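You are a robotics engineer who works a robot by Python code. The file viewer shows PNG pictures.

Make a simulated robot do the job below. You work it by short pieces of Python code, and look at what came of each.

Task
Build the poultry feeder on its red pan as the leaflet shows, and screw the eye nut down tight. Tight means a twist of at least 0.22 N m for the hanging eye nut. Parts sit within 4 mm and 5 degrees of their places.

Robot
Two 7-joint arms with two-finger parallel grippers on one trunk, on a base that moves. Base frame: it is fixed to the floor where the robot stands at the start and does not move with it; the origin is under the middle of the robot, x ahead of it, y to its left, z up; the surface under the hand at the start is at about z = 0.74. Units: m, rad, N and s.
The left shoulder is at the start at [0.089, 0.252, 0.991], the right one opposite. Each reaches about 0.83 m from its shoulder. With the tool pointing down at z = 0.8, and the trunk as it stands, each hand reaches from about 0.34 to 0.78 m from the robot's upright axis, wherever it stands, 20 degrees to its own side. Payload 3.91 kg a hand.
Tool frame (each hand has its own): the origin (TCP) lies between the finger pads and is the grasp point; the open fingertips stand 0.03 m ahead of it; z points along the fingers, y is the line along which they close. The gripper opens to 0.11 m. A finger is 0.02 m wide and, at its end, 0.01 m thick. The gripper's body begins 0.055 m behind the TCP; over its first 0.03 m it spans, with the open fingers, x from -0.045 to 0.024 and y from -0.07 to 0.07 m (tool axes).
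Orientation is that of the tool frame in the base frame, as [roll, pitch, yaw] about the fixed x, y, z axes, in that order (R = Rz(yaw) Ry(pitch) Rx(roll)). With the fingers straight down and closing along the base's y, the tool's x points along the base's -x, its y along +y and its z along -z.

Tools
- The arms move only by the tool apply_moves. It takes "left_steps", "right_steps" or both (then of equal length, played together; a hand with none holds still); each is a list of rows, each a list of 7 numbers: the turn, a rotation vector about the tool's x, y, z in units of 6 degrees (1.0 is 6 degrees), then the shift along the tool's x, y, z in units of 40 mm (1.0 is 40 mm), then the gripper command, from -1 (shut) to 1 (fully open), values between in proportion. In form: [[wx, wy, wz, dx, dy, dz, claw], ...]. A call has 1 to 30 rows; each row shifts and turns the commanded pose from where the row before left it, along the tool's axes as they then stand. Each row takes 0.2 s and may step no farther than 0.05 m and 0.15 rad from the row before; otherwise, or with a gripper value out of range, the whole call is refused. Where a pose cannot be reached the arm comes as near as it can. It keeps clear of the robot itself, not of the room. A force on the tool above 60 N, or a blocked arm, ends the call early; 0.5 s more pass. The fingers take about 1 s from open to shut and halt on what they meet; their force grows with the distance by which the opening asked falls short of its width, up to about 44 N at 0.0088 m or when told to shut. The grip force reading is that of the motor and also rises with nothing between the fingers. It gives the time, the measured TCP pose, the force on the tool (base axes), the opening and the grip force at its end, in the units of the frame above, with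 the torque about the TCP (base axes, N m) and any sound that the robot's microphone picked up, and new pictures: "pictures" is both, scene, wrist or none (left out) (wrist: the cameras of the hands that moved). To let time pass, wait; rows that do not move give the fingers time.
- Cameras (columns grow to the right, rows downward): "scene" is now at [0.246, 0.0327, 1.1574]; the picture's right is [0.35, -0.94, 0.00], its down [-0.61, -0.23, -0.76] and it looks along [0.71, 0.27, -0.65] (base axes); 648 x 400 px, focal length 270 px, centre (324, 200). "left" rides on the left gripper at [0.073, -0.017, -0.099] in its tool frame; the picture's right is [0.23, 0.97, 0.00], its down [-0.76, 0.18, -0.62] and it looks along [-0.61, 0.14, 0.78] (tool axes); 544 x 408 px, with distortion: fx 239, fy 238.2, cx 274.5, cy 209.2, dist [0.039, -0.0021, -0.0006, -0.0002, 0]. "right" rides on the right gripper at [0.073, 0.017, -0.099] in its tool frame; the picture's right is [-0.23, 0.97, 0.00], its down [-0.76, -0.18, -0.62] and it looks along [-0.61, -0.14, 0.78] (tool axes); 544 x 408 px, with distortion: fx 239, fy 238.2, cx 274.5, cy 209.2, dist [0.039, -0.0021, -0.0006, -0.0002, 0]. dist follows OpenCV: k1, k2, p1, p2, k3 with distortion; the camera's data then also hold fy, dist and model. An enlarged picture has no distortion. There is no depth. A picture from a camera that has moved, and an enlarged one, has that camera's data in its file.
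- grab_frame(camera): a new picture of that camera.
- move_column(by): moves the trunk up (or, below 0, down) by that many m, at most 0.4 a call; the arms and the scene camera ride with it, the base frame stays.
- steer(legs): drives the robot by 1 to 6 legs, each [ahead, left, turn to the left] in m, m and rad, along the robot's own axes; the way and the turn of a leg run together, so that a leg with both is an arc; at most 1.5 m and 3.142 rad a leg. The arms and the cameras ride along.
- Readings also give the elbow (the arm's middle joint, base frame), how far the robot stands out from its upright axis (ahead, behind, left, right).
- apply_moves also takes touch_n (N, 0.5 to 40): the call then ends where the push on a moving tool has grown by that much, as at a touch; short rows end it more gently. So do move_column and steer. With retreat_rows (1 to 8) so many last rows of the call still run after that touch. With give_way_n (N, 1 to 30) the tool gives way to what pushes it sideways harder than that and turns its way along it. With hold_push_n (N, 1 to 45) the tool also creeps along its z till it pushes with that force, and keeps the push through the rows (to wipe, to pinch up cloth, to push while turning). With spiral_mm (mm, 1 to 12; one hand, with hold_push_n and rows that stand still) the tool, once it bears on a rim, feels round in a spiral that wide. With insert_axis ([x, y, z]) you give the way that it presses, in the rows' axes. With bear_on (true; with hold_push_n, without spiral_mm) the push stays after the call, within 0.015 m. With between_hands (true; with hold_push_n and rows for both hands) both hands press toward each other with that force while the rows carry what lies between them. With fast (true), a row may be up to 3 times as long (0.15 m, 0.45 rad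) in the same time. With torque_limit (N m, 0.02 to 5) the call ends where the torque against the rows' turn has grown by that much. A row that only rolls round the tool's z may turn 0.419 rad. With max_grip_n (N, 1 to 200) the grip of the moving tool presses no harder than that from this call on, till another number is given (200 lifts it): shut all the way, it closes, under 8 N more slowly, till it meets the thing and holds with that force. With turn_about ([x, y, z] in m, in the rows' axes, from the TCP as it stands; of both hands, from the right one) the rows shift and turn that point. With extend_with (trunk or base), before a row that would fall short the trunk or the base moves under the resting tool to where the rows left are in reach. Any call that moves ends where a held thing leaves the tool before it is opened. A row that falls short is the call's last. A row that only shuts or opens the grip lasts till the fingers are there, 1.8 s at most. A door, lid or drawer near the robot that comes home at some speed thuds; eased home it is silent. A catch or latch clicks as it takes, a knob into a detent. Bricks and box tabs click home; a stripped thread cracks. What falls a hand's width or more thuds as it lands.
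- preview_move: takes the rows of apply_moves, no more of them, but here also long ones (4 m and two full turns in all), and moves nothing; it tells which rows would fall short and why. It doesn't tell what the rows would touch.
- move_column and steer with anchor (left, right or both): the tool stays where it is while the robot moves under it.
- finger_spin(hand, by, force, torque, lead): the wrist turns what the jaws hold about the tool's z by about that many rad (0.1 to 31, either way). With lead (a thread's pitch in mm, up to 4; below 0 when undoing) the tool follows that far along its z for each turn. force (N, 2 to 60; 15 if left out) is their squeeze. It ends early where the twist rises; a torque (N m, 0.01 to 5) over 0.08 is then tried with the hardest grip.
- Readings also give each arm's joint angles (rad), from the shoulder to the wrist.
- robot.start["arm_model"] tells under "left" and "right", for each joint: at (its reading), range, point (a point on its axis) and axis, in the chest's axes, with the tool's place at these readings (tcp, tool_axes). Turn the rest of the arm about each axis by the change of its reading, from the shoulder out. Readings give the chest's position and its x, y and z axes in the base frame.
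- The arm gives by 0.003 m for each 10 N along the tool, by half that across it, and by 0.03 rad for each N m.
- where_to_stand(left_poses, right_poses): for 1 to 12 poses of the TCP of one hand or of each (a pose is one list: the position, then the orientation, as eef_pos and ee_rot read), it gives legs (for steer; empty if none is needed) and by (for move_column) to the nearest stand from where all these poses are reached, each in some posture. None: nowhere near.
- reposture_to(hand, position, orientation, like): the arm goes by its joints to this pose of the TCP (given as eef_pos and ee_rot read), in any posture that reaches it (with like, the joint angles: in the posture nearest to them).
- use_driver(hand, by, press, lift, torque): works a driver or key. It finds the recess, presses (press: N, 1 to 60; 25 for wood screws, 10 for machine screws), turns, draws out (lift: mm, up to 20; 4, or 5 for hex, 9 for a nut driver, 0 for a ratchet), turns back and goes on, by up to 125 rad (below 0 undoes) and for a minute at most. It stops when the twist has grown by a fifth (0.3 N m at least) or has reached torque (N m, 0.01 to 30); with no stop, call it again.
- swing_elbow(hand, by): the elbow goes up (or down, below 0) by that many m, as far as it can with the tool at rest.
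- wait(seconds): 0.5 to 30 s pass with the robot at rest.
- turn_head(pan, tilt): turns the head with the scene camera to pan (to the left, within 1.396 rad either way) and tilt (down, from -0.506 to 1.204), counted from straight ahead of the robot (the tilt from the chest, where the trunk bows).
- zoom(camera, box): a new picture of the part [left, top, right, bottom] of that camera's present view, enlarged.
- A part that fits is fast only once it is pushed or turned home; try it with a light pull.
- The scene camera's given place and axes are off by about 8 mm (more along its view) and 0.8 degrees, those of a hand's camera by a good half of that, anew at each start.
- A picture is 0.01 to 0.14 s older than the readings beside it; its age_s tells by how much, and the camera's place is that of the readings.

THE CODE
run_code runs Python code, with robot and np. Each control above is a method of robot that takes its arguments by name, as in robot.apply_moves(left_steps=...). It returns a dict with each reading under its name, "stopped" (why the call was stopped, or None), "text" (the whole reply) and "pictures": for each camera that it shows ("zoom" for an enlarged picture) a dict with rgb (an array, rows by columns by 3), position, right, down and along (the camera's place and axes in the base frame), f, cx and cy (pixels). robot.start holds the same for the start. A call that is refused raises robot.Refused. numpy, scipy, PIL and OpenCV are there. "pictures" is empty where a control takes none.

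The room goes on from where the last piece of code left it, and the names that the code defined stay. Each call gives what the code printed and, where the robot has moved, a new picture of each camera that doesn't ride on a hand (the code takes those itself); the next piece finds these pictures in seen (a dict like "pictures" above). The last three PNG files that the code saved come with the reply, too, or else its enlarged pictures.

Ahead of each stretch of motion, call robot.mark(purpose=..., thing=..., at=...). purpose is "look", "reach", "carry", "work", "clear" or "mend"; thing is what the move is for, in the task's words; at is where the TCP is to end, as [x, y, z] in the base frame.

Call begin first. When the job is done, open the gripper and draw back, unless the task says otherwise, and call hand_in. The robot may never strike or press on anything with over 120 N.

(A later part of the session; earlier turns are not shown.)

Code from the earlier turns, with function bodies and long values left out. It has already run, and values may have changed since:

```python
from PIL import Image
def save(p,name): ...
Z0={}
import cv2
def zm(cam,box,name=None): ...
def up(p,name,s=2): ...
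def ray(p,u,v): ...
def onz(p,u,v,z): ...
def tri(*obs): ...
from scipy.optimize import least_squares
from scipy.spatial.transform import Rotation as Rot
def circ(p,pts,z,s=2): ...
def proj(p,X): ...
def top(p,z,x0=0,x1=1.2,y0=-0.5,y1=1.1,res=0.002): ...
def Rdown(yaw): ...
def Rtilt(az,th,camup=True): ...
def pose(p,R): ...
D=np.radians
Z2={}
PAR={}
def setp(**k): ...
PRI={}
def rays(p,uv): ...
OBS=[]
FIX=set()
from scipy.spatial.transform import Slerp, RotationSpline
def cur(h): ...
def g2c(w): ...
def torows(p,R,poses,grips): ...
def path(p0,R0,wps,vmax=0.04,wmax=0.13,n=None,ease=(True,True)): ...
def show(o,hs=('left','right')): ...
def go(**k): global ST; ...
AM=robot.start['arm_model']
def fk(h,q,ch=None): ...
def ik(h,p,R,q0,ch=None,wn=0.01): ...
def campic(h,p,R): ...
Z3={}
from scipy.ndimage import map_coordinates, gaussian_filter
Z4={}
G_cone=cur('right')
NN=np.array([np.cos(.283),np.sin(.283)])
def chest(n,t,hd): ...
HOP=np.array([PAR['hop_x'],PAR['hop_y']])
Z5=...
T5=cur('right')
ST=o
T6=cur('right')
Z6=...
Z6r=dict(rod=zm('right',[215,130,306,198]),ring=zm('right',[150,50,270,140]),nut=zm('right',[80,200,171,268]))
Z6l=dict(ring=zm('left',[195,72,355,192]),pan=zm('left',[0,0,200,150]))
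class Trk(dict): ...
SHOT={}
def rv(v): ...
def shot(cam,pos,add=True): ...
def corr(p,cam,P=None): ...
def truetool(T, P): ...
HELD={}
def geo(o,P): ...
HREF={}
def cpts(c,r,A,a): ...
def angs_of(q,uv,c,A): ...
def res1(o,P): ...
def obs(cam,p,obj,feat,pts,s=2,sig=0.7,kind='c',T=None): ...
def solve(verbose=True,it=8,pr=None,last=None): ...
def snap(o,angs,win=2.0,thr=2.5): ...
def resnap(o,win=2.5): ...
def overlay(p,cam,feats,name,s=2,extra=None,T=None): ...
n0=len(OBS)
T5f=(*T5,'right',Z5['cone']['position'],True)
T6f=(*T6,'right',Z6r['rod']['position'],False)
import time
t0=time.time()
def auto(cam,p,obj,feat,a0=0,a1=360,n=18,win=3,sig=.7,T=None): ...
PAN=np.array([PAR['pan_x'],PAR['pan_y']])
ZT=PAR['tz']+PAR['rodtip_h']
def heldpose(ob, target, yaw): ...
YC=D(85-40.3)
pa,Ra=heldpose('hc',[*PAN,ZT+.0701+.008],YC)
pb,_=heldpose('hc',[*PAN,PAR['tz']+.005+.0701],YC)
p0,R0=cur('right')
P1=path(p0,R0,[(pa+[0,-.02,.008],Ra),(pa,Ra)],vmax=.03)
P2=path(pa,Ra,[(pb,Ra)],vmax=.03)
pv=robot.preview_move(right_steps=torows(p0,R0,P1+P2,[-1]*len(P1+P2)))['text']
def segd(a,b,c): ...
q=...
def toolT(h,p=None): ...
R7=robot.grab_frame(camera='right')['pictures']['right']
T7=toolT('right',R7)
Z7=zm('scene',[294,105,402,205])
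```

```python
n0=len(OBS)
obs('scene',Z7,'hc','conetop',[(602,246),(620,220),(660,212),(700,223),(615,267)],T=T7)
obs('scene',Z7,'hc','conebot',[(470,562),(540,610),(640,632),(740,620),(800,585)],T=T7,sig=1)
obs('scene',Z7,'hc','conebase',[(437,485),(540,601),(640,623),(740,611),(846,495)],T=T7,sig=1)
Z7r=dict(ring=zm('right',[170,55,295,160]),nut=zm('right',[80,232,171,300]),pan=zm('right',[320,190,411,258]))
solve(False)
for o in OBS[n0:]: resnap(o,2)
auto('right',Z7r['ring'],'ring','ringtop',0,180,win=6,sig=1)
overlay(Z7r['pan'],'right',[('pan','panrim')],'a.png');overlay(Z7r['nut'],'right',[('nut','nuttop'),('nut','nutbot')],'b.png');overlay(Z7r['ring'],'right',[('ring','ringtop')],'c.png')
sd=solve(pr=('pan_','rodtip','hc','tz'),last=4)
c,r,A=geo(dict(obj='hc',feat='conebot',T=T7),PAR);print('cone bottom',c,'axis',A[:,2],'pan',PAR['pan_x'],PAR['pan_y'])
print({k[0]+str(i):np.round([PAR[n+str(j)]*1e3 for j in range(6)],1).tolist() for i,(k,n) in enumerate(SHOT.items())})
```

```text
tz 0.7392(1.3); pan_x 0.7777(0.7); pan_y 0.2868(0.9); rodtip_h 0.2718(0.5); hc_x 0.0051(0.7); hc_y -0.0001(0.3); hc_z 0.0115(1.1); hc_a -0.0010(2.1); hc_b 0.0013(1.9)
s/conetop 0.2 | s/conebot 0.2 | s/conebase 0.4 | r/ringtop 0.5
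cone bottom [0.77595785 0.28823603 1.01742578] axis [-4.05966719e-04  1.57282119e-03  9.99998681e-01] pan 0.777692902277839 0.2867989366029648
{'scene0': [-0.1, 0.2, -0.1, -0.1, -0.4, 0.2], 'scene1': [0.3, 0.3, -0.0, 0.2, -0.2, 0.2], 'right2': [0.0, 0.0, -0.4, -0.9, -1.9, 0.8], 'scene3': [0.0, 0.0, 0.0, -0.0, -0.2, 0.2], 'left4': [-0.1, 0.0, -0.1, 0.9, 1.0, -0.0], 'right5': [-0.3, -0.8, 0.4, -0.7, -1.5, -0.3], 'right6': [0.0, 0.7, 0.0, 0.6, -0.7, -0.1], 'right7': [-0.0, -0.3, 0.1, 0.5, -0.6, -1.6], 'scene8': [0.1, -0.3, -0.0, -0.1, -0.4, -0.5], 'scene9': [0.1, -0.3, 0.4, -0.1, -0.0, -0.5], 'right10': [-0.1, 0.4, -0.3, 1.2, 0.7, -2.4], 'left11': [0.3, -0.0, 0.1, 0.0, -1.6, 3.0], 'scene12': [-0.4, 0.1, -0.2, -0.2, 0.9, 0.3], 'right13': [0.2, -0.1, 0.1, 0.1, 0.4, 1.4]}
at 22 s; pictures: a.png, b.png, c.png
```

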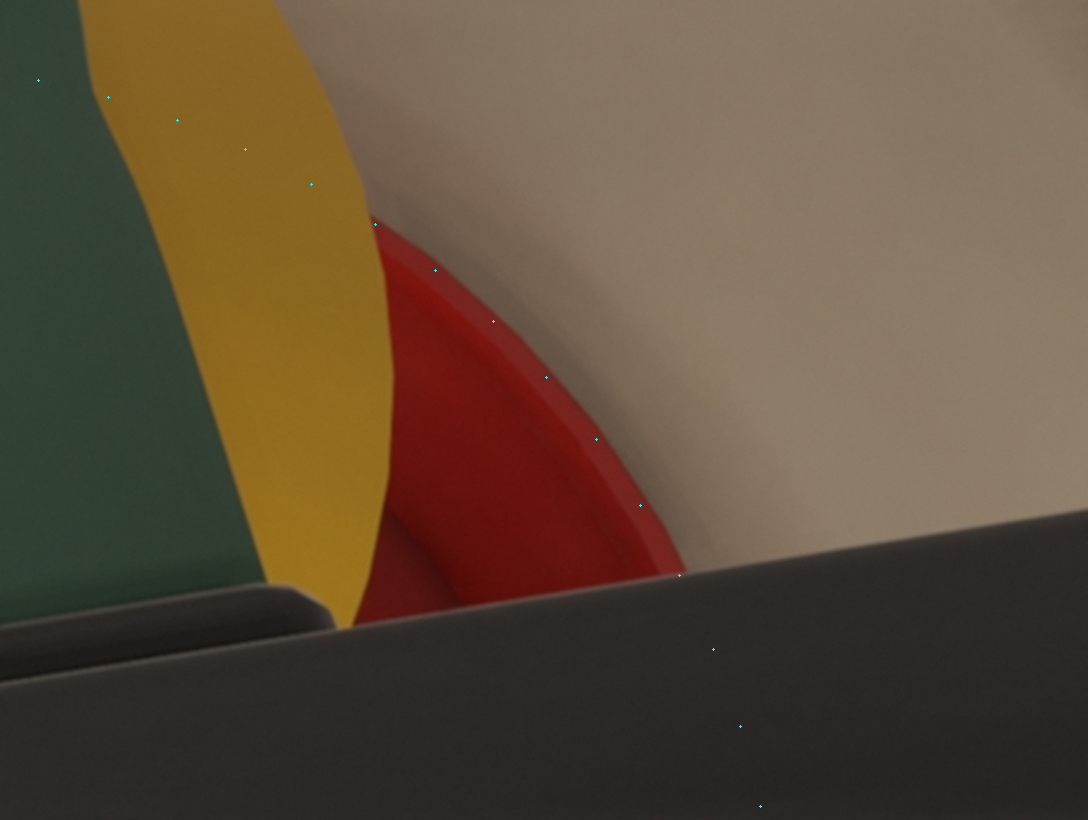

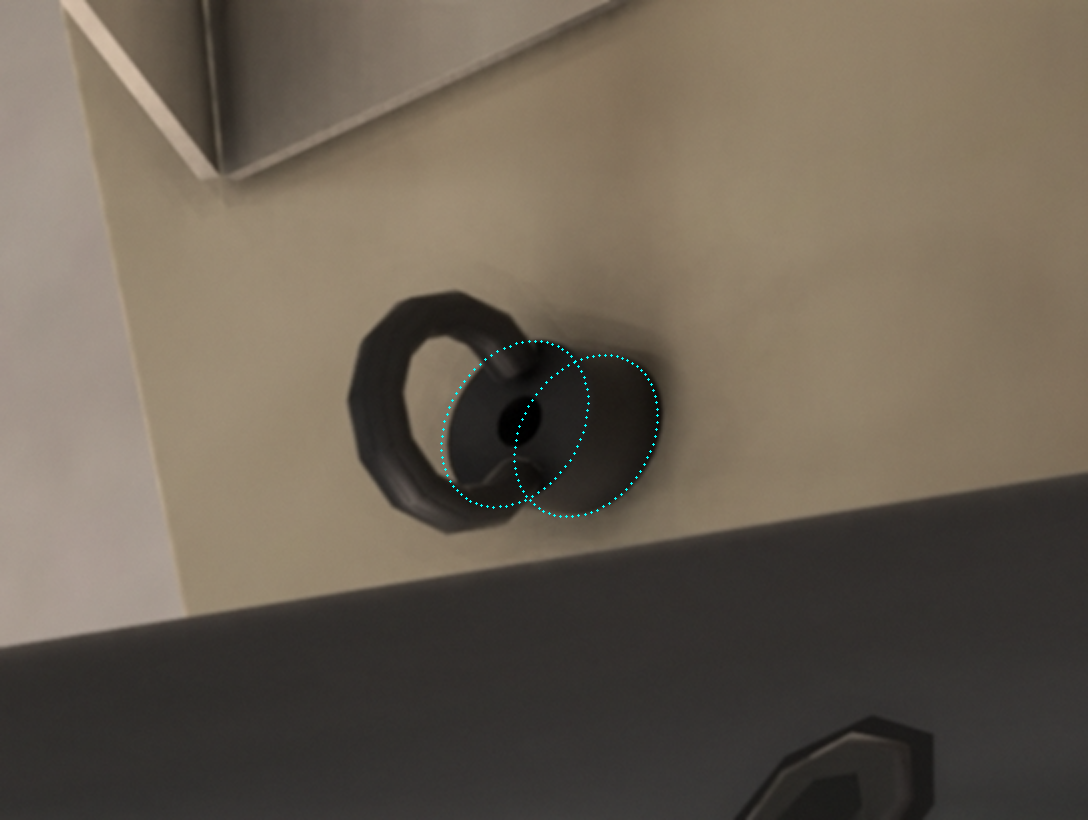

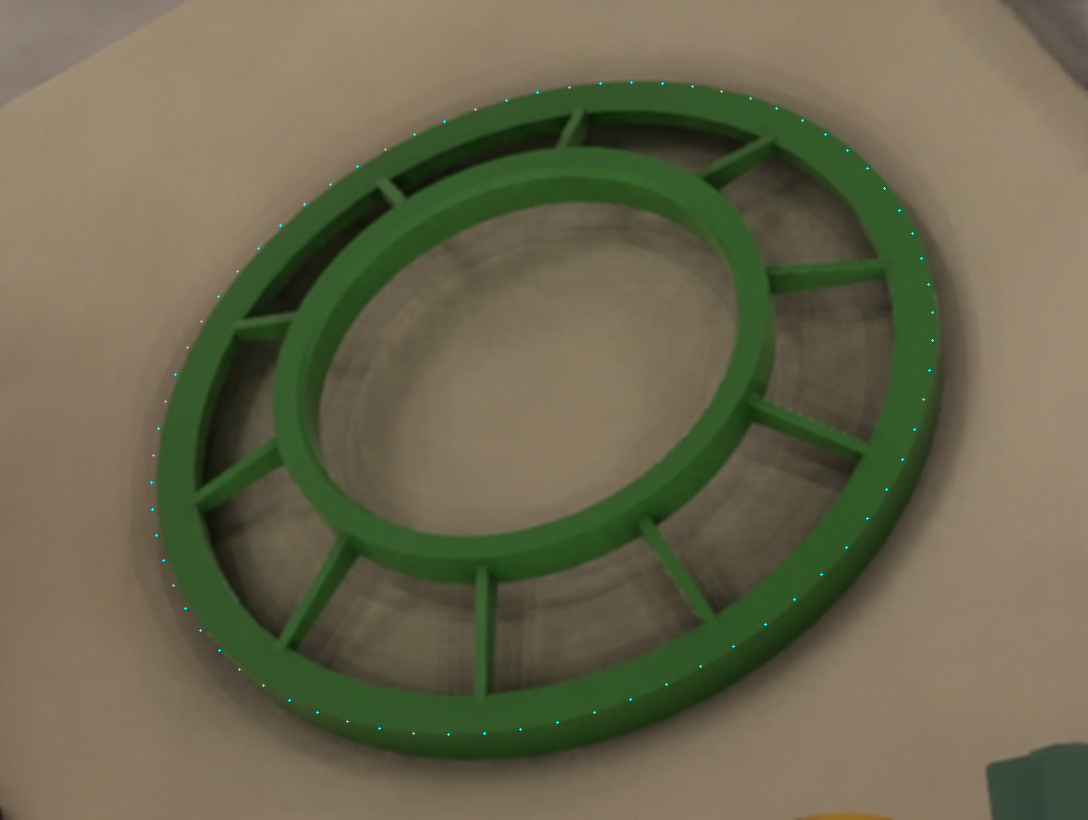

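```python
def relrows(h,deltas,g,rots=None):
    # deltas: cumulative base-frame offsets from the present commanded pose
    p0,R0=cur(h)
    ps=[(p0+np.array(d),(rv(rots[i])@R0 if rots is not None else R0)) for i,d in enumerate(deltas)]
    return torows(p0,R0,ps,g if hasattr(g,'__len__') else [g]*len(ps))
dx=np.array([0.0017,-0.0014])
zs=np.r_[-.001,-.003,np.linspace(-.006,-.084,27)]
dl=[[*(dx*min(1,(i+1)/2)),z] for i,z in enumerate(zs)]
robot.mark(purpose='carry',thing='yellow cone',at=pb.tolist())
o=go(right_steps=relrows('right',dl,-1),touch_n=4)
up(zm('right',[215,140,345,238]),'a.png');up(zm('scene',[255,140,425,285]),'b.png')
```

```text
t 28.0 stopped: None
right [0.7794, 0.2738, 1.0054] [3.138, -1.052, 1.485] F [-0.3, 0.2, -0.3] T [0.0, 0.01, 0.0] w 0.0245 gf 25.9 q [1.44, 0.525, -1.143, 1.595, -1.559, 0.757, -0.499] elb [0.6118, -0.1554, 1.0635]
right joints allow a turn about the tool's z of: [3.491, -2.443] / robot x, y, heading: [0.2226, 0.1693, 0.198] / chest position: [0.2482, 0.1742, 1.1994]
at 28 s; pictures: scene, a.png, b.png
```

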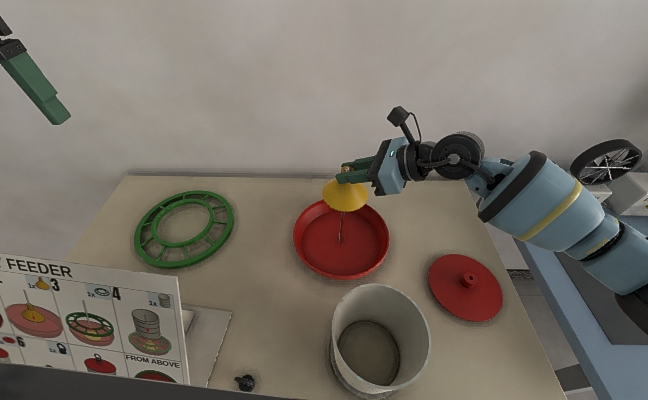

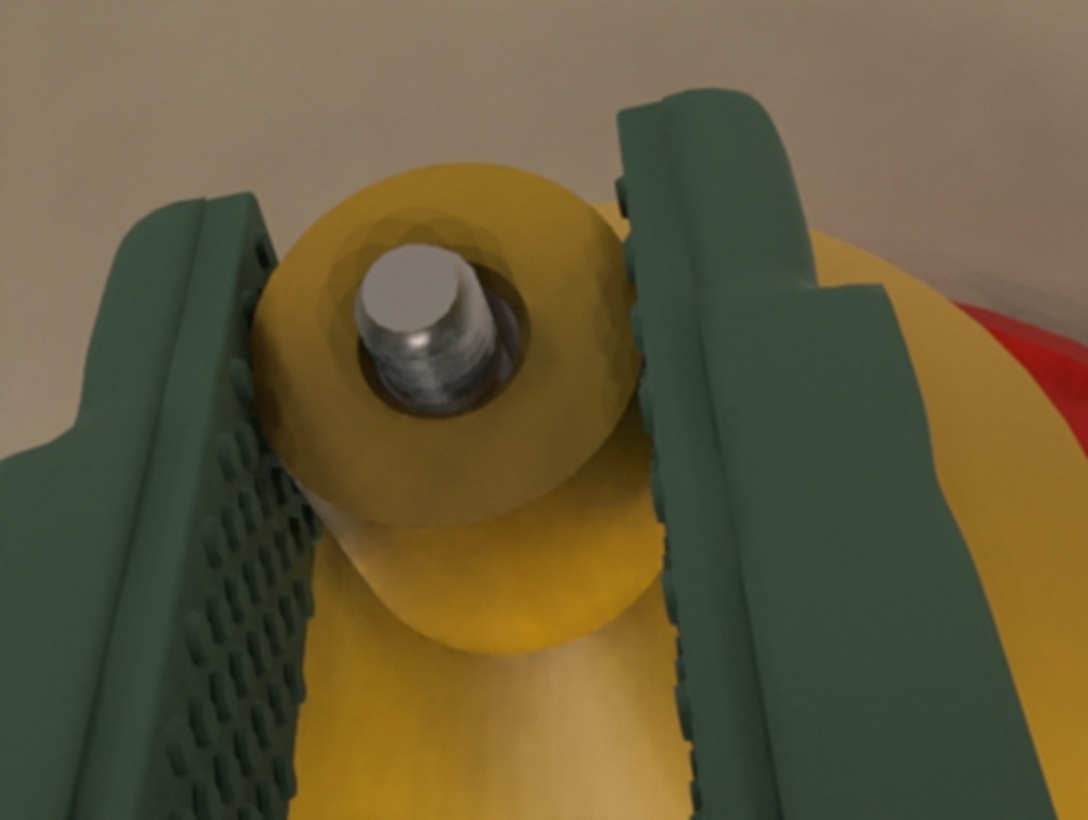

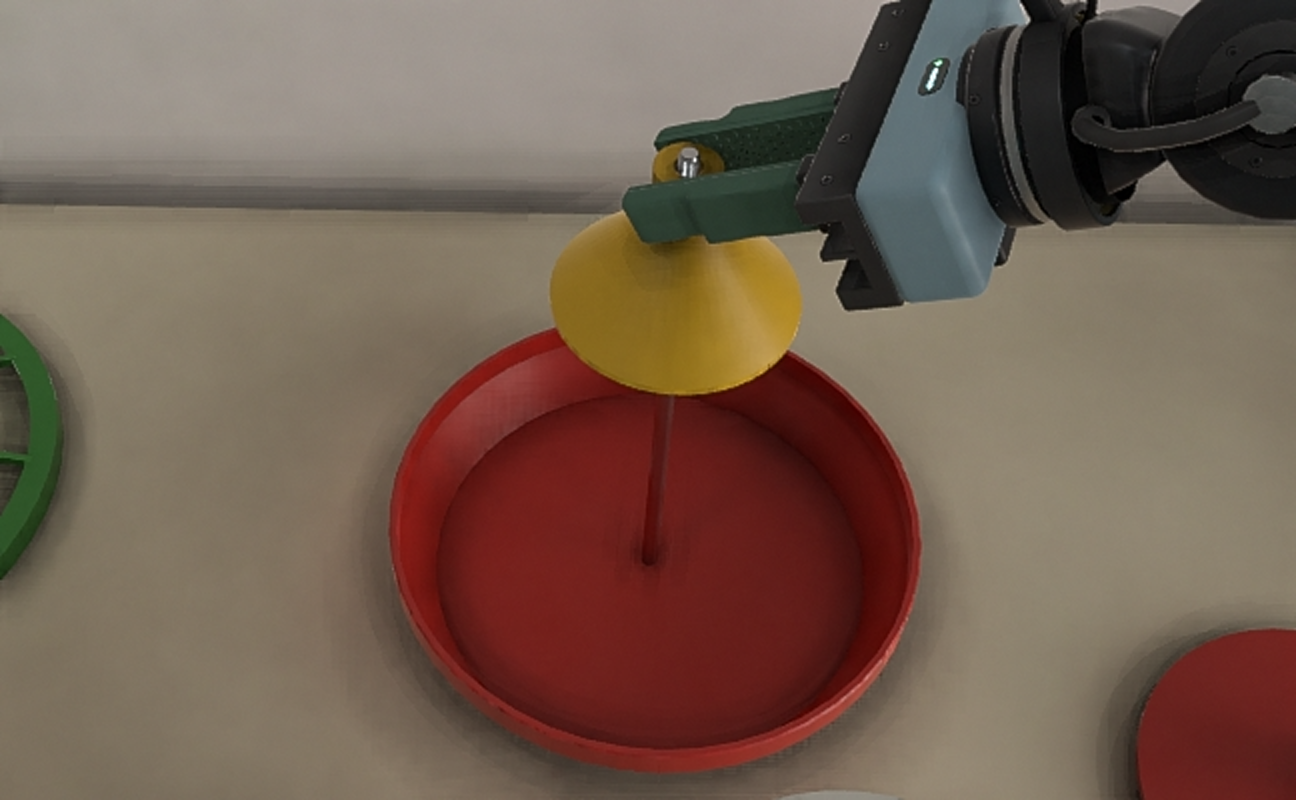

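```python
Z8=zm('scene',[255,160,425,285]);Z8t=zm('scene',[292,150,400,217])
overlay(Z8,'scene',[('pan','panrim'),('pan','panfl'),('pan','rodtip')],'a.png');overlay(Z8t,'scene',[('pan','rodtip')],'b.png')
```

```text
at 28 s; pictures: a.png, b.png
```

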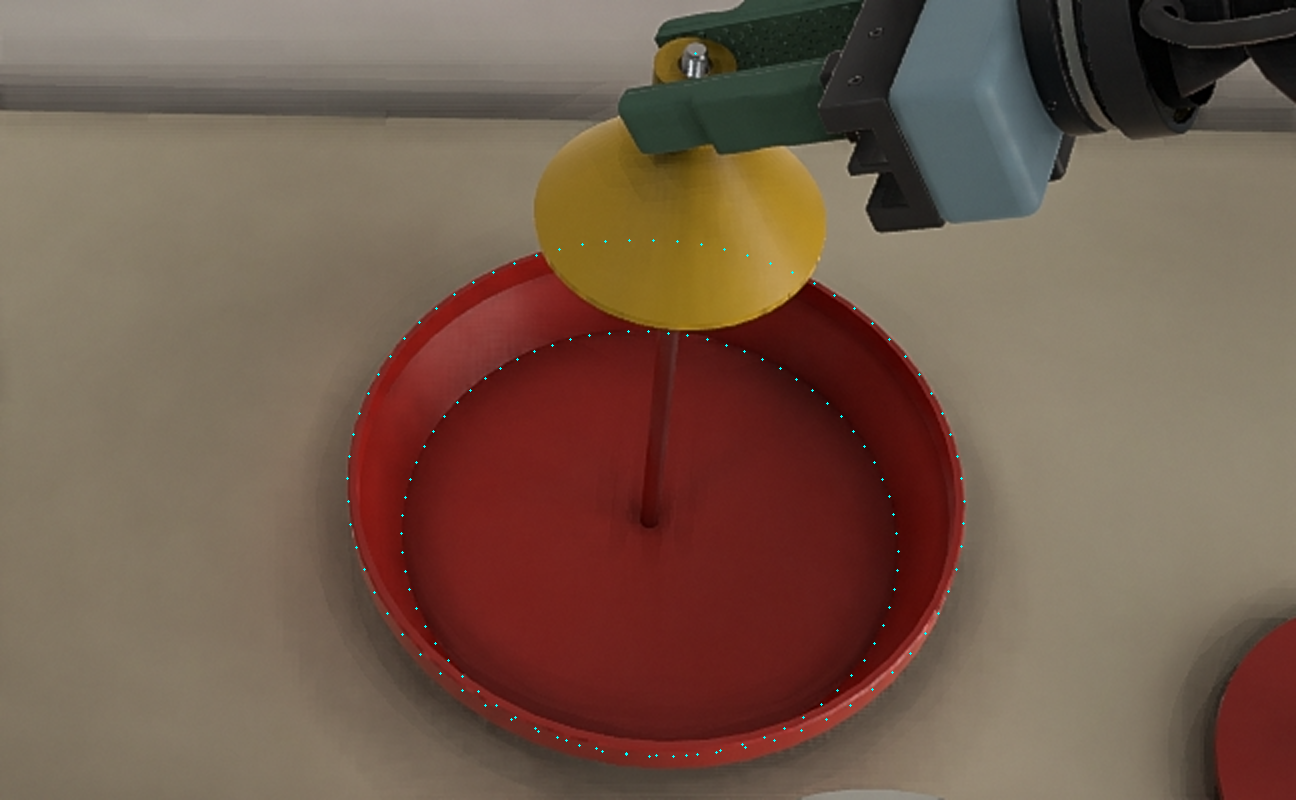

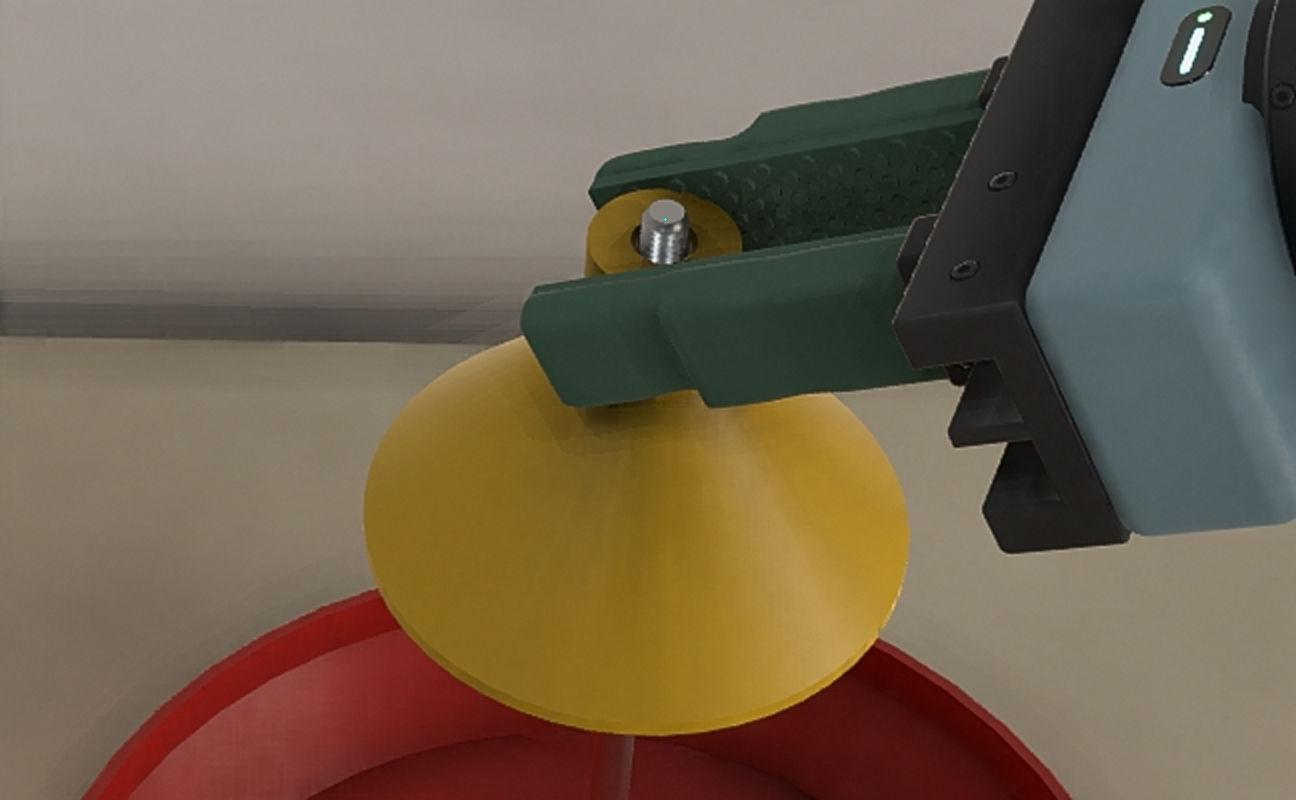

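```python
dx=np.array([-0.0024,0.0006])
tot=0.8155-1.0054
zs=np.r_[-.002,-.006,np.linspace(-.014,tot+.008,22),tot+.005,tot+.003,tot+.001,tot-.001,tot-.003]
dl=[[*(dx*min(1,(i+1)/2)),z] for i,z in enumerate(zs)]
o=go(right_steps=relrows('right',dl,-1),touch_n=4)
R9=robot.grab_frame(camera='right')['pictures']['right'];up(R9,'a.png');Z9=zm('scene',[255,160,425,285]);overlay(Z9,'scene',[('pan','panrim'),('pan','panfl'),('pan','rodtip')],'b.png')
```

```text
t 37.3 stopped: stopped in row 29 (right hand): the force on the tool changed by as much as was asked; the commanded pose now lies on the row's line, as far along as the tool got
right [0.7769, 0.2748, 0.8174] [3.137, -1.049, 1.485] F [-0.1, 0.4, -0.1] T [-0.03, 0.02, -0.02] w 0.0245 gf 26.2 q [1.148, 0.379, -1.131, 1.23, -1.408, 0.621, -1.054] elb [0.566, -0.1188, 0.9763]
right joints allow a turn about the tool's z of: [5.585, -1.92] / robot x, y, heading: [0.2226, 0.1693, 0.198] / chest position: [0.2481, 0.1742, 1.1992] / stopped in row 29 (right hand): the force on the tool changed by as much as was asked; the commanded pose now lies on the row's line, as far along as the tool got
at 37 s; pictures: scene, a.png, b.png
```

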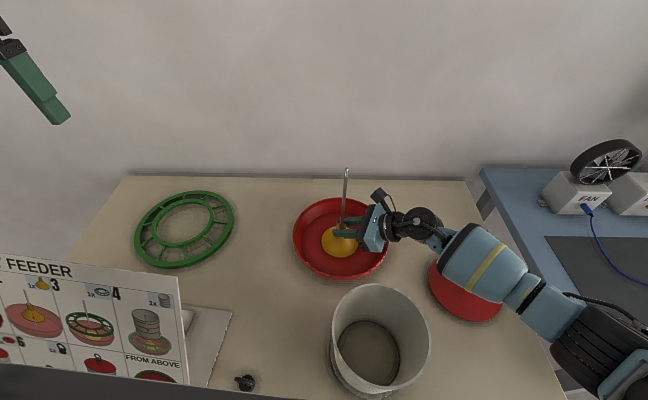

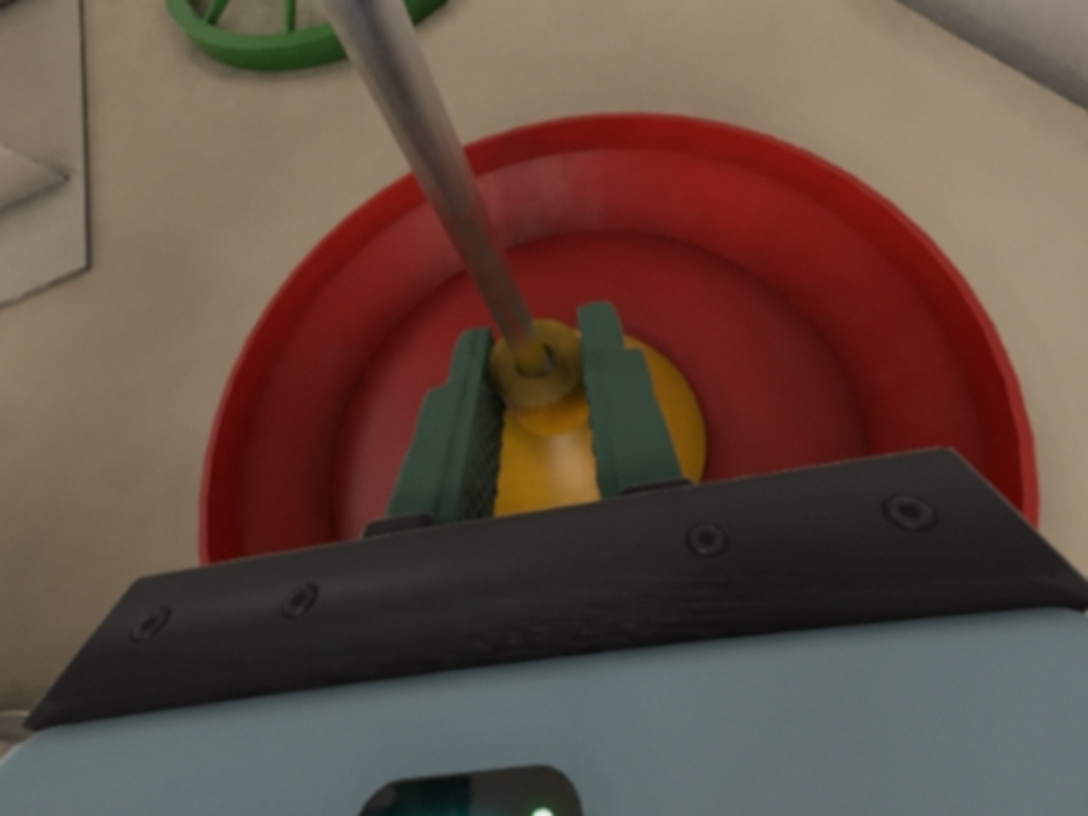

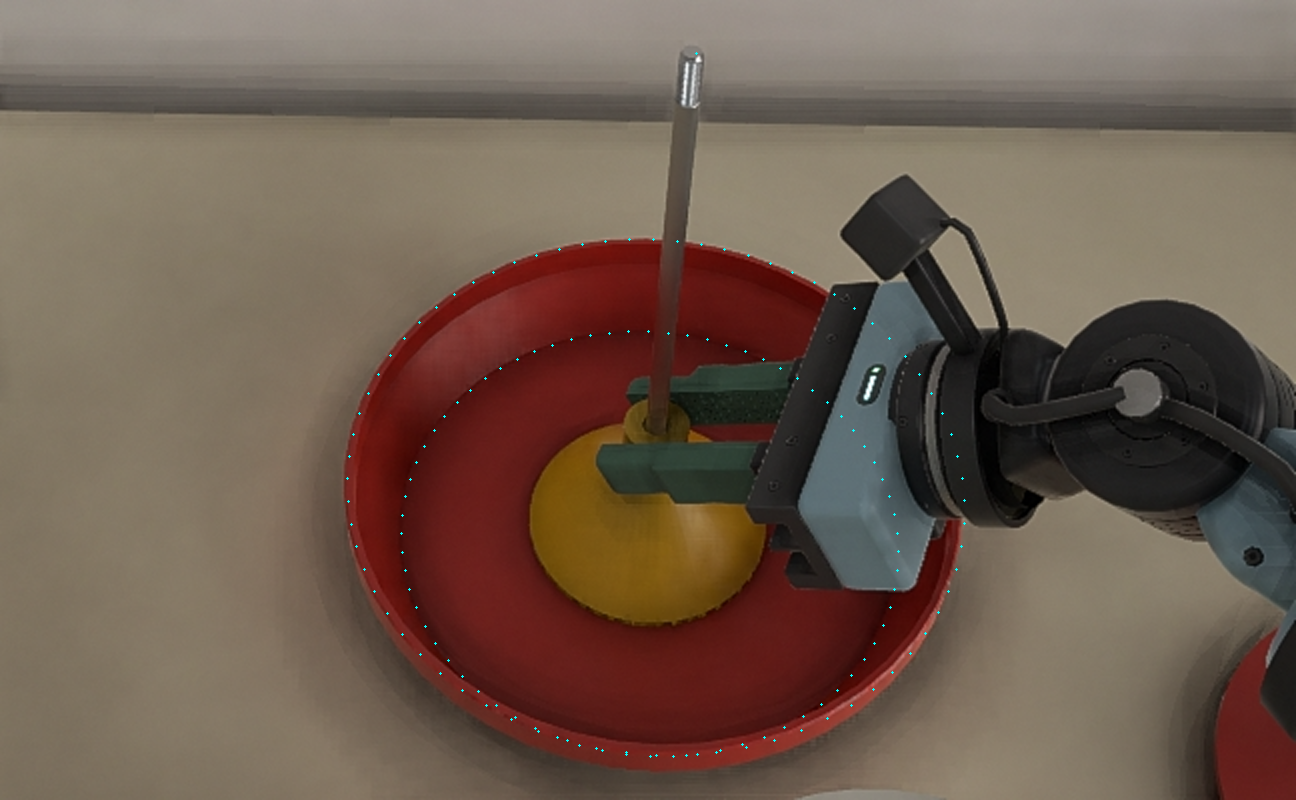

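```python
setp(hl1_h=.135,hl1_r=.078,hl2_h=.095,hl2_r=.0755,hl3_h=.055,hl3_r=.073,hopwb_h=.012,hopwb_r=.07,hopib_r=.064)
n0=len(OBS)
obs('scene',Z0['hop'],'hop','hl1',[(420,396),(520,452),(640,472),(780,447),(870,385)]);obs('scene',Z2['hop'],'hop','hl1',[(450,503),(620,552),(780,517),(880,436)]);obs('right',Z3['hop'],'hop','hl1',[(170,150),(300,322),(450,422),(600,448),(700,429)])
obs('scene',Z0['hop'],'hop','hl2',[(440,488),(540,547),(640,563),(760,540),(850,480)]);obs('scene',Z2['hop'],'hop','hl2',[(500,586),(640,627),(780,596),(880,516)]);obs('right',Z3['hop'],'hop','hl2',[(170,302),(280,441),(400,513),(520,531),(610,516)])
obs('scene',Z0['hop'],'hop','hl3',[(460,575),(550,627),(640,642),(750,620),(830,566)]);obs('scene',Z2['hop'],'hop','hl3',[(540,656),(670,692),(790,664),(870,604)]);obs('right',Z3['hop'],'hop','hl3',[(160,418),(260,528),(360,583),(450,597),(540,583)])
obs('right',Z3['hop'],'hop','hopwb',[(130,475),(200,574),(300,640),(390,657),(480,638)],sig=1);obs('scene',Z6['hop'],'hop','hopwb',[(400,686),(470,737),(570,758),(650,747)],sig=1)
obs('scene',Z6['hop'],'hop','hopib',[(350,355),(420,280),(510,258),(620,292),(710,380),(750,520),(720,640)],sig=1)
sd=solve(pr=('hl','hop'),last=12)
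c=corr(Z6l['ring'],'left');RING=np.array([PAR['ring_x'],PAR['ring_y']])
sp=[(446,104),(674,128),(826,289),(846,491),(752,651),(588,729),(410,712),(259,604),(198,424),(256,225)]
an=[np.degrees(np.arctan2(*(onz(c,u/2,v/2,PAR['tz']+.015)[:2]-RING)[::-1])) for u,v in sp];print(np.round(an,1),np.round(np.mod(an,36),1))
```

```text
hop_x 0.5353(0.7); hop_y 0.1622(0.8); hoptop_h 0.1610(0.4); hoptop_r 0.0801(0.1); hopfl_h 0.0110(0.6); hopfl_r 0.0783(0.2); hopin_h 0.1608(0.4); hopin_r 0.0762(0.2); hl1_h 0.1404(0.8); hl1_r 0.0782(0.4); hl2_h 0.1010(0.9); hl2_r 0.0758(0.5); hl3_h 0.0624(1.1); hl3_r 0.0739(0.5); hopwb_h 0.0171(1.3); hopwb_r 0.0708(0.4); hopib_r 0.0658(0.3)
s/hl1 0.9 | s/hl1 1.0 | r/hl1 1.2 | s/hl2 0.5 | s/hl2 1.7 | r/hl2 1.1 | s/hl3 1.0 | s/hl3 1.5 | r/hl3 0.4 | r/hopwb 0.6 | s/hopwb 1.2 | s/hopib 0.9
[-143.  -178.5  145.4  109.    73.4   37.3    1.2  -35.3  -71.  -107. ] [1.  1.5 1.4 1.  1.4 1.3 1.2 0.7 1.  1. ]
at 37 s; pictures: none, as the robot has not moved
```

```python
HOP=np.array([PAR['hop_x'],PAR['hop_y']]);TZ=PAR['tz']
aR=D(-88.8);Rr=Rdown(aR+np.pi/2);gR=np.r_[RING+.1237*np.array([np.cos(aR),np.sin(aR)]),TZ+.032]
aP=D(148);Rp=Rdown(aP+np.pi/2);gP=np.r_[PAN+.1237*np.array([np.cos(aP),np.sin(aP)]),TZ+.032+.037]
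p0,R0=cur('left')
W=[(gR+[0,0,.2],Rr),(gR,Rr),(gR+[0,0,.3],Rr),(gP*[1,1,0]+[0,0,1.075],Rp),(gP,Rp)]
for k in range(1,6):
    ps=[];a=(p0,R0)
    for w in W[:k]: ps+=path(*a,[w],n=5,ease=(False,False));a=w
    o=robot.preview_move(left_steps=torows(p0,R0,ps,[0]*len(ps)));print(k,o['text'])
print([k for k in o])
ql=np.array(ST['left_joint angles'])
for q0 in(ql,np.array([2.0,.6,1.3,1.6,1.5,1.3,1.5]),np.array([2.0,.6,1.3,1.6,-1.6,-1.3,-1.5]),np.array([2.0,.6,-1.3,1.6,-1.5,1.3,1.5])):
  print('seed',q0);q=q0
  for p,R in [(p0,R0)]+W:
    q,e1,e2=ik('left',p,R,q);pts=fk('left',q)[2];print(p.round(3),q.round(2),round(e1,4),round(e2,3),pts[3].round(2))
```

```text
1 every row is in reach
2 left hand would fall short: row 10 (row 10: joint 1, 2 at its end (1 is at the shoulder); short by 0.028 m and 0.0 rad; another posture of the arm reaches the last pose; with extend_with the robot looks for a place from which the rows are in reach)
3 left hand would fall short: row 10 (row 10: joint 1, 2 at its end (1 is at the shoulder); short by 0.028 m and 0.0 rad; another posture of the arm reaches the last pose; with extend_with the robot looks for a place from which the rows are in reach)
4 left hand would fall short: row 10, 19, 20 (row 10: joint 1, 2 at its end (1 is at the shoulder); short by 0.028 m and 0.0 rad; another posture of the arm reaches the last pose; with extend_with the robot looks for a place from which the rows are in reach)
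5 left hand would fall short: row 10, 19, 20, 21, 22, 23, 24, 25 (row 10: joint 1, 2 at its end (1 is at the shoulder); short by 0.028 m and 0.0 rad; another posture of the arm reaches the last pose; with extend_with the robot looks for a place from which the rows are in reach)
['stopped', 'text', 'left hand would fall short', 'pictures']
seed [ 0.106  2.199  0.461  1.756  2.194 -1.587  0.417]
[0.547 0.654 1.22 ] [ 0.1   2.2   0.46  1.75  2.2  -1.59  0.41] 0.0 0.0 [0.24 0.7  1.39]
[0.701 0.592 0.971] [-0.7   2.53  0.6   1.48  2.13 -1.02  0.32] 0.0 0.0 [0.44 0.65 1.31]
[0.701 0.592 0.771] [-1.15  2.57  0.66  1.31  1.93 -0.71  0.38] 0.0133 0.043 [0.47 0.64 1.19]
[0.701 0.592 1.071] [-0.59  2.47  0.76  1.46  2.11 -1.28  0.33] 0.0 0.0 [0.41 0.66 1.33]
[0.673 0.352 1.075] [-1.04  2.57  1.57  1.82  1.72 -1.53 -1.08] 0.0207 0.099 [0.47 0.64 1.24]
[0.673 0.352 0.808] [-1.15  2.57  0.97  1.84  1.43 -0.81 -1.03] 0.061 0.207 [0.47 0.64 1.19]
seed [2.  0.6 1.3 1.6 1.5 1.3 1.5]
[0.547 0.654 1.22 ] [ 2.16 -0.4   1.18  1.73  1.26  2.01  1.7 ] 0.0044 0.007 [0.54 0.38 1.27]
[0.701 0.592 0.971] [ 1.4  -0.4   0.81  1.48  2.16  1.99  2.21] 0.0 0.0 [0.51 0.37 1.05]
[0.701 0.592 0.771] [ 1.17 -0.35  0.94  1.2   2.33  1.56  2.34] 0.0 0.0 [0.48 0.38 0.98]
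[0.701 0.592 1.071] [ 1.72 -0.4   1.    1.35  1.88  2.01  2.13] 0.0202 0.018 [0.54 0.38 1.14]
[0.673 0.352 1.075] [ 2.05 -0.36  2.57  0.03  0.61  2.01  1.16] 0.1104 0.352 [0.55 0.39 1.21]
[0.673 0.352 0.808] [ 1.55 -0.34  2.49  0.03  0.52  1.54  1.16] 0.0745 0.354 [0.52 0.39 1.05]
seed [ 2.   0.6  1.3  1.6 -1.6 -1.3 -1.5]
[0.547 0.654 1.22 ] [ 2.16 -0.4   1.18  1.73 -1.88 -2.01 -1.44] 0.0044 0.007 [0.54 0.38 1.27]
[0.701 0.592 0.971] [ 1.4  -0.4   0.81  1.48 -0.98 -1.99 -0.93] 0.0 0.0 [0.51 0.37 1.05]
[0.701 0.592 0.771] [ 1.17 -0.35  0.94  1.2  -0.81 -1.56 -0.8 ] 0.0 0.0 [0.48 0.38 0.98]
[0.701 0.592 1.071] [ 1.72 -0.4   1.    1.35 -1.26 -2.01 -1.01] 0.0203 0.018 [0.54 0.38 1.14]
[0.673 0.352 1.075] [ 0.9  -0.4  -0.21  1.93 -0.41 -2.01 -2.27] 0.0724 0.517 [0.42 0.33 0.95]
[0.673 0.352 0.808] [ 0.72 -0.37 -0.09  1.54 -0.34 -1.94 -2.23] 0.0 0.0 [0.38 0.33 0.91]
seed [ 2.   0.6 -1.3  1.6 -1.5  1.3  1.5]
[0.547 0.654 1.22 ] [ 2.97  0.85 -2.57  1.33 -0.83  1.78  3.  ] 0.0549 0.383 [0.31 0.69 1.38]
[0.701 0.592 0.971] [ 2.36  0.57 -2.57  1.23 -0.71  1.12  3.  ] 0.0229 0.243 [0.45 0.64 1.29]
[0.701 0.592 0.771] [ 1.91  0.46 -2.57  1.   -0.7   0.81  3.  ] 0.0155 0.157 [0.49 0.61 1.16]
[0.701 0.592 1.071] [ 2.54  0.56 -2.57  1.22 -0.69  1.31  3.  ] 0.0238 0.242 [0.43 0.63 1.34]
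[0.673 0.352 1.075] [ 2.53  0.34 -2.15  1.7  -1.02  1.2   1.9 ] 0.0 0.0 [0.47 0.56 1.36]
[0.673 0.352 0.808] [ 2.05  0.18 -2.38  1.54 -1.38  0.79  2.05] 0.0 0.0 [0.53 0.53 1.21]
at 37 s; pictures: scene
```

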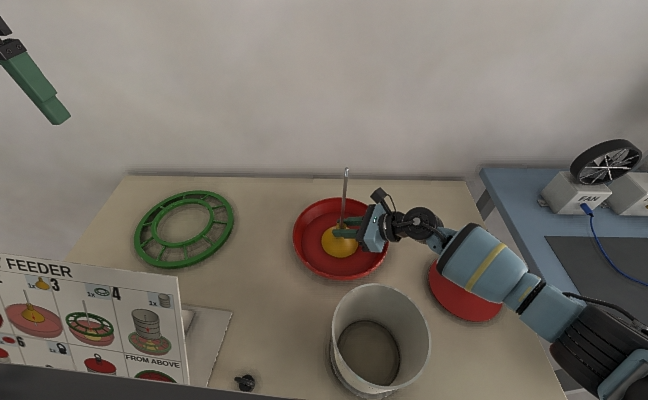

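```python
LEAF=[np.array([.496,.472,.995]),np.array([.496-.42*.279,.472+.42*.96,.995])]
def segseg(a,b,c,d):
    return min(segd(c,d,a+t*(b-a)) for t in np.linspace(0,1,15))
pre=gR*[1,1,0]+[0,0,1.11]
for q3 in(-2.3,-2.0,-1.7):
    lo,hi=np.array(AM['left']['range']).T
    def F(q):
        a,b,_=fk('left',q);return np.r_[(a-pre)*5,Rot.from_matrix(b.T@Rr).as_rotvec(),q[2]-q3]
    r=least_squares(F,[2.3,.6,q3,1.3,2.3,-1.2,.3],bounds=(lo,hi));q=r.x;print('q3',q3,q.round(2),r.cost)
    for s_ in np.linspace(0,1,7):
        qq=ql+(q-ql)*s_;a,b,pts=fk('left',qq);print('   interp',a.round(2),b[:,2].round(2),'elb',pts[3].round(2),'dev %.2f'%segd(p0,pre,a))
    a=(pre,Rr)
    for w in W[1:]:
        for p,R in path(*a,[w],n=6,ease=(False,False)): q,e1,e2=ik('left',p,R,q)
        a=w;pts=fk('left',q)[2];print(p.round(3),q.round(2),round(e1,4),round(e2,3),pts[3].round(2),'leaf %.3f %.3f'%(segseg(pts[3],pts[5],*LEAF),segseg(pts[1],pts[3],*LEAF)))
```

```text
q3 -2.3 [ 2.58  0.69 -2.3   1.43  2.1  -1.39  0.33] 1.0502570651559647e-29
   interp [0.55 0.65 1.22] [ 0. -0. -1.] elb [0.24 0.7  1.39] dev 0.00
   interp [0.49 0.74 1.18] [ 0.14 -0.2  -0.97] elb [0.17 0.73 1.32] dev 0.11
   interp [0.5  0.75 1.1 ] [ 0.22 -0.43 -0.88] elb [0.16 0.75 1.23] dev 0.16
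   interp [0.55 0.7  1.04] [ 0.18 -0.59 -0.79] elb [0.22 0.76 1.17] dev 0.16
   interp [0.62 0.62 1.02] [ 0.05 -0.59 -0.8 ] elb [0.3  0.75 1.17] dev 0.12
   interp [0.67 0.57 1.05] [-0.04 -0.39 -0.92] elb [0.38 0.71 1.24] dev 0.07
   interp [0.7  0.59 1.11] [-0. -0. -1.] elb [0.4  0.66 1.34] dev 0.00
[0.701 0.592 0.771] [ 1.91  0.55 -2.38  1.2   1.92 -0.81  0.34] 0.0 0.0 [0.47 0.64 1.16] leaf 0.138 0.172
[0.701 0.592 1.071] [ 2.52  0.7  -2.32  1.46  2.06 -1.32  0.35] 0.0 0.0 [0.41 0.66 1.32] leaf 0.313 0.306
[0.673 0.352 1.075] [ 2.38  0.41 -1.95  1.7   1.97 -1.35 -1.16] 0.0 0.0 [0.48 0.59 1.32] leaf 0.309 0.293
[0.673 0.352 0.808] [ 1.93  0.28 -2.19  1.54  1.59 -0.95 -1.07] 0.0 0.0 [0.52 0.56 1.18] leaf 0.139 0.183
q3 -2.0 [ 2.41  0.77 -2.    1.43  1.91 -1.54  0.4 ] 4.0101740767938884e-20
   interp [0.55 0.65 1.22] [ 0. -0. -1.] elb [0.24 0.7  1.39] dev 0.00
   interp [0.49 0.74 1.19] [ 0.13 -0.16 -0.98] elb [0.17 0.73 1.32] dev 0.11
   interp [0.49 0.77 1.12] [ 0.2  -0.35 -0.92] elb [0.16 0.75 1.24] dev 0.16
   interp [0.54 0.73 1.05] [ 0.18 -0.49 -0.85] elb [0.2  0.76 1.18] dev 0.17
   interp [0.6  0.66 1.03] [ 0.08 -0.51 -0.85] elb [0.28 0.75 1.17] dev 0.13
   interp [0.66 0.6  1.05] [-0.01 -0.35 -0.94] elb [0.36 0.73 1.21] dev 0.07
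   interp [0.7  0.59 1.11] [-0. -0. -1.] elb [0.4  0.68 1.3 ] dev 0.00
[0.701 0.592 0.771] [ 1.79  0.63 -2.13  1.2   1.71 -0.94  0.38] 0.0 0.0 [0.46 0.65 1.14] leaf 0.119 0.144
[0.701 0.592 1.071] [ 2.35  0.79 -2.02  1.46  1.88 -1.47  0.42] 0.0 0.0 [0.41 0.68 1.28] leaf 0.285 0.281
[0.673 0.352 1.075] [ 2.25  0.44 -1.77  1.7   1.85 -1.48 -1.11] 0.0 0.0 [0.49 0.6  1.28] leaf 0.290 0.270
[0.673 0.352 0.808] [ 1.82  0.34 -2.01  1.54  1.47 -1.09 -1.08] 0.0 0.0 [0.51 0.57 1.14] leaf 0.121 0.153
q3 -1.7 [ 2.22  0.81 -1.7   1.43  1.76 -1.68  0.44] 8.4360567948748515e-22
   interp [0.55 0.65 1.22] [ 0. -0. -1.] elb [0.24 0.7  1.39] dev 0.00
   interp [0.5  0.74 1.19] [ 0.11 -0.12 -0.99] elb [0.17 0.73 1.33] dev 0.11
   interp [0.48 0.77 1.13] [ 0.18 -0.28 -0.94] elb [0.16 0.75 1.25] dev 0.16
   interp [0.52 0.75 1.07] [ 0.16 -0.41 -0.9 ] elb [0.2  0.76 1.18] dev 0.18
   interp [0.59 0.69 1.04] [ 0.08 -0.44 -0.89] elb [0.27 0.75 1.16] dev 0.14
   interp [0.65 0.63 1.06] [-0.   -0.31 -0.95] elb [0.35 0.73 1.19] dev 0.08
   interp [0.7  0.59 1.11] [-0. -0. -1.] elb [0.41 0.69 1.26] dev 0.00
[0.701 0.592 0.771] [ 1.66  0.68 -1.86  1.2   1.53 -1.07  0.39] 0.0 0.0 [0.44 0.66 1.11] leaf 0.096 0.115
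[0.701 0.592 1.071] [ 2.16  0.83 -1.72  1.46  1.72 -1.61  0.45] 0.0 0.0 [0.41 0.69 1.24] leaf 0.250 0.249
[0.673 0.352 1.075] [ 2.11  0.46 -1.58  1.7   1.74 -1.61 -1.08] 0.0 0.0 [0.49 0.6  1.25] leaf 0.254 0.242
[0.673 0.352 0.808] [ 1.69  0.39 -1.83  1.54  1.35 -1.22 -1.1 ] 0.0 0.0 [0.5  0.58 1.11] leaf 0.103 0.120
at 37 s; pictures: none, as the robot has not moved
```

```python
aH=.283-np.pi/2;uH=np.array([np.cos(aH),np.sin(aH),0]);tH=D(3.8)
zH=-np.sin(tH)*uH+[0,0,-np.cos(tH)];xH=np.r_[NN,0];RH=np.c_[xH,np.cross(zH,xH),zH]
gH=np.r_[HOP,TZ+PAR['hoptop_h']-.006]+uH*(0.0781-.0004+.0003)
p0,R0=cur('right')
w1=p0-0.045*R0[:,2];wait_H=gH-0.065*zH
Rm=Slerp([0,1],Rot.from_matrix([R0,RH]))(.5).as_matrix()
P1=path(p0,R0,[(w1,R0),(np.array([.705,.135,.955]),Rm),(wait_H,RH)],vmax=.04)
rows=[[0,0,0,0,0,0,g2c(.05)]]+torows(p0,R0,P1,np.interp(np.arange(len(P1)),[4,len(P1)-1],[g2c(.05),g2c(.036)]))
pv=robot.preview_move(right_steps=rows)['text'];print(len(rows),pv);assert 'every row' in pv
q=np.array(ST['right_joint angles'])
for p,R in P1:
    q,e1,e2=ik('right',p,R,q);pts=fk('right',q)[2];print(p.round(3),q.round(2),pts[3].round(2),'tip',(p+.03*R[:,2]).round(3),round(np.linalg.norm(p[:2]-HOP),3))
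```

```text
16 every row is in reach
[0.776 0.263 0.824] [ 1.15  0.42 -1.13  1.28 -1.41  0.63 -1.03] [ 0.57 -0.13  0.98] tip [0.779 0.289 0.809] 0.261
[0.774 0.237 0.839] [ 1.15  0.51 -1.12  1.38 -1.41  0.64 -0.99] [ 0.56 -0.16  0.99] tip [0.776 0.263 0.824] 0.25
[0.768 0.214 0.861] [ 1.19  0.61 -1.16  1.54 -1.58  0.64 -0.65] [ 0.57 -0.19  1.01] tip [0.771 0.239 0.844] 0.238
[0.759 0.194 0.885] [ 1.23  0.69 -1.17  1.69 -1.75  0.7  -0.33] [ 0.57 -0.21  1.02] tip [0.764 0.217 0.867] 0.226
[0.748 0.176 0.91 ] [ 1.26  0.75 -1.16  1.82 -1.87  0.81 -0.06] [ 0.57 -0.23  1.04] tip [0.753 0.198 0.89 ] 0.213
[0.735 0.161 0.932] [ 1.3   0.79 -1.15  1.93 -1.93  0.93  0.16] [ 0.57 -0.24  1.05] tip [0.741 0.18  0.91 ] 0.2
[0.721 0.147 0.948] [ 1.34  0.82 -1.14  2.01 -1.96  1.06  0.34] [ 0.57 -0.25  1.07] tip [0.726 0.165 0.924] 0.186
[0.705 0.135 0.955] [ 1.37  0.83 -1.14  2.08 -1.97  1.17  0.5 ] [ 0.57 -0.25  1.07] tip [0.711 0.15  0.93 ] 0.172
[0.688 0.124 0.956] [ 1.39  0.84 -1.15  2.13 -1.97  1.28  0.65] [ 0.57 -0.25  1.08] tip [0.693 0.137 0.93 ] 0.157
[0.667 0.114 0.957] [ 1.4   0.84 -1.16  2.19 -1.97  1.39  0.8 ] [ 0.57 -0.25  1.08] tip [0.672 0.124 0.93 ] 0.141
[0.644 0.104 0.958] [ 1.42  0.83 -1.17  2.25 -1.94  1.49  0.96] [ 0.58 -0.25  1.08] tip [0.647 0.112 0.929] 0.123
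[0.617 0.096 0.959] [ 1.43  0.82 -1.19  2.31 -1.91  1.59  1.12] [ 0.58 -0.24  1.08] tip [0.62  0.102 0.929] 0.106
[0.589 0.089 0.959] [ 1.43  0.8  -1.2   2.36 -1.86  1.68  1.29] [ 0.58 -0.24  1.08] tip [0.59  0.093 0.929] 0.091
[0.568 0.085 0.959] [ 1.43  0.77 -1.21  2.39 -1.82  1.74  1.41] [ 0.59 -0.23  1.08] tip [0.568 0.087 0.929] 0.084
[0.558 0.083 0.959] [ 1.43  0.76 -1.22  2.41 -1.81  1.76  1.47] [ 0.59 -0.23  1.08] tip [0.558 0.085 0.929] 0.082
at 37 s; pictures: scene
```

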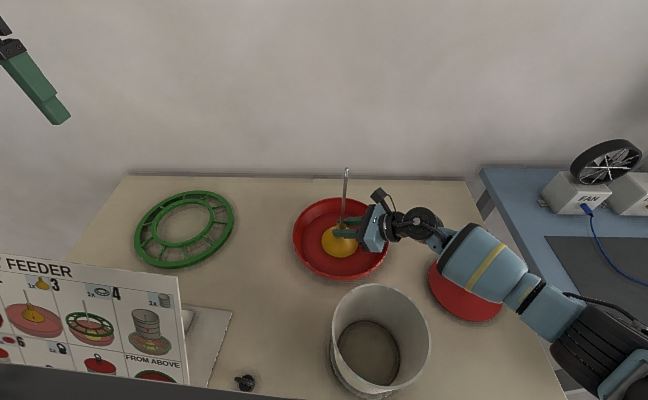

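```python
CMD={}
robot.mark(purpose='clear',thing='yellow cone',at=wait_H.tolist())
o=go(right_steps=rows);CMD['right']=(wait_H,RH)
print(wait_H,Rot.from_matrix(cur('right')[1].T@RH).as_rotvec())
R10=robot.grab_frame(camera='right')['pictures']['right'];overlay(R10,'right',[('hop','hoptop'),('hop','hopfl'),('pan','panrim')],'a.png')
Z10=zm('scene',[255,160,425,285]);overlay(Z10,'scene',[('pan','panrim'),('pan','panfl'),('pan','rodtip')],'b.png')
pre=gR*[1,1,0]+[0,0,1.15]
def F(q):
    a,b,_=fk('left',q);return np.r_[(a-pre)*5,Rot.from_matrix(b.T@Rr).as_rotvec(),q[2]+2.3]
ql2=least_squares(F,[2.5,.6,-2.3,1.3,2.1,-1.2,.3],bounds=(lo,hi)).x;print(ql2)
robot.mark(purpose='reach',thing='green ring',at=gR.tolist())
try:
    o=robot.reposture_to(hand='left',position=pre.tolist(),orientation=pose(pre,Rr)[3:],like=ql2.tolist());ST=o;show(o);CMD['left']=(pre,Rr)
except robot.Refused as e: print('refused',e)
```

```text
t 41.3 stopped: None
right [0.5574, 0.081, 0.9562] [-3.076, 0.0, 0.282] F [0.6, -0.4, 0.2] T [0.0, -0.02, -0.01] w 0.0354 gf 0.1 q [1.478, 0.78, -1.278, 2.416, -1.805, 1.716, 1.478] elb [0.5899, -0.2355, 1.0861]
right joints allow a turn about the tool's z of: [1.571, -4.538] / robot x, y, heading: [0.2226, 0.1693, 0.198] / chest position: [0.2484, 0.1742, 1.1989]
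[0.55832046 0.08316338 0.95907515] [ 7.29857925e-04 -6.59097708e-05 -9.97825609e-04]
[ 2.63663054  0.66331056 -2.3         1.37453266  2.14768416 -1.46578825
  0.29880123]
t 47.7 stopped: None
left [0.6994, 0.5928, 1.1498] [3.14, 0.001, -3.119] F [0.4, -0.4, -0.1] T [0.01, 0.02, -0.02] w 0.11 gf 0.2 q [2.569, 0.702, -2.192, 1.379, 2.073, -1.51, 0.332] elb [0.3986, 0.6605, 1.3444]
right [0.5574, 0.0809, 0.9562] [-3.076, -0.001, 0.285] F [0.1, -0.2, -0.5] T [0.0, -0.02, 0.01] w 0.0354 gf 0.2 q [1.484, 0.785, -1.299, 2.41, -1.808, 1.7, 1.475] elb [0.5924, -0.2341, 1.0911]
robot x, y, heading: [0.2226, 0.1693, 0.198] / chest position: [0.2475, 0.1731, 1.2017]
at 48 s; pictures: scene, a.png, b.png
```

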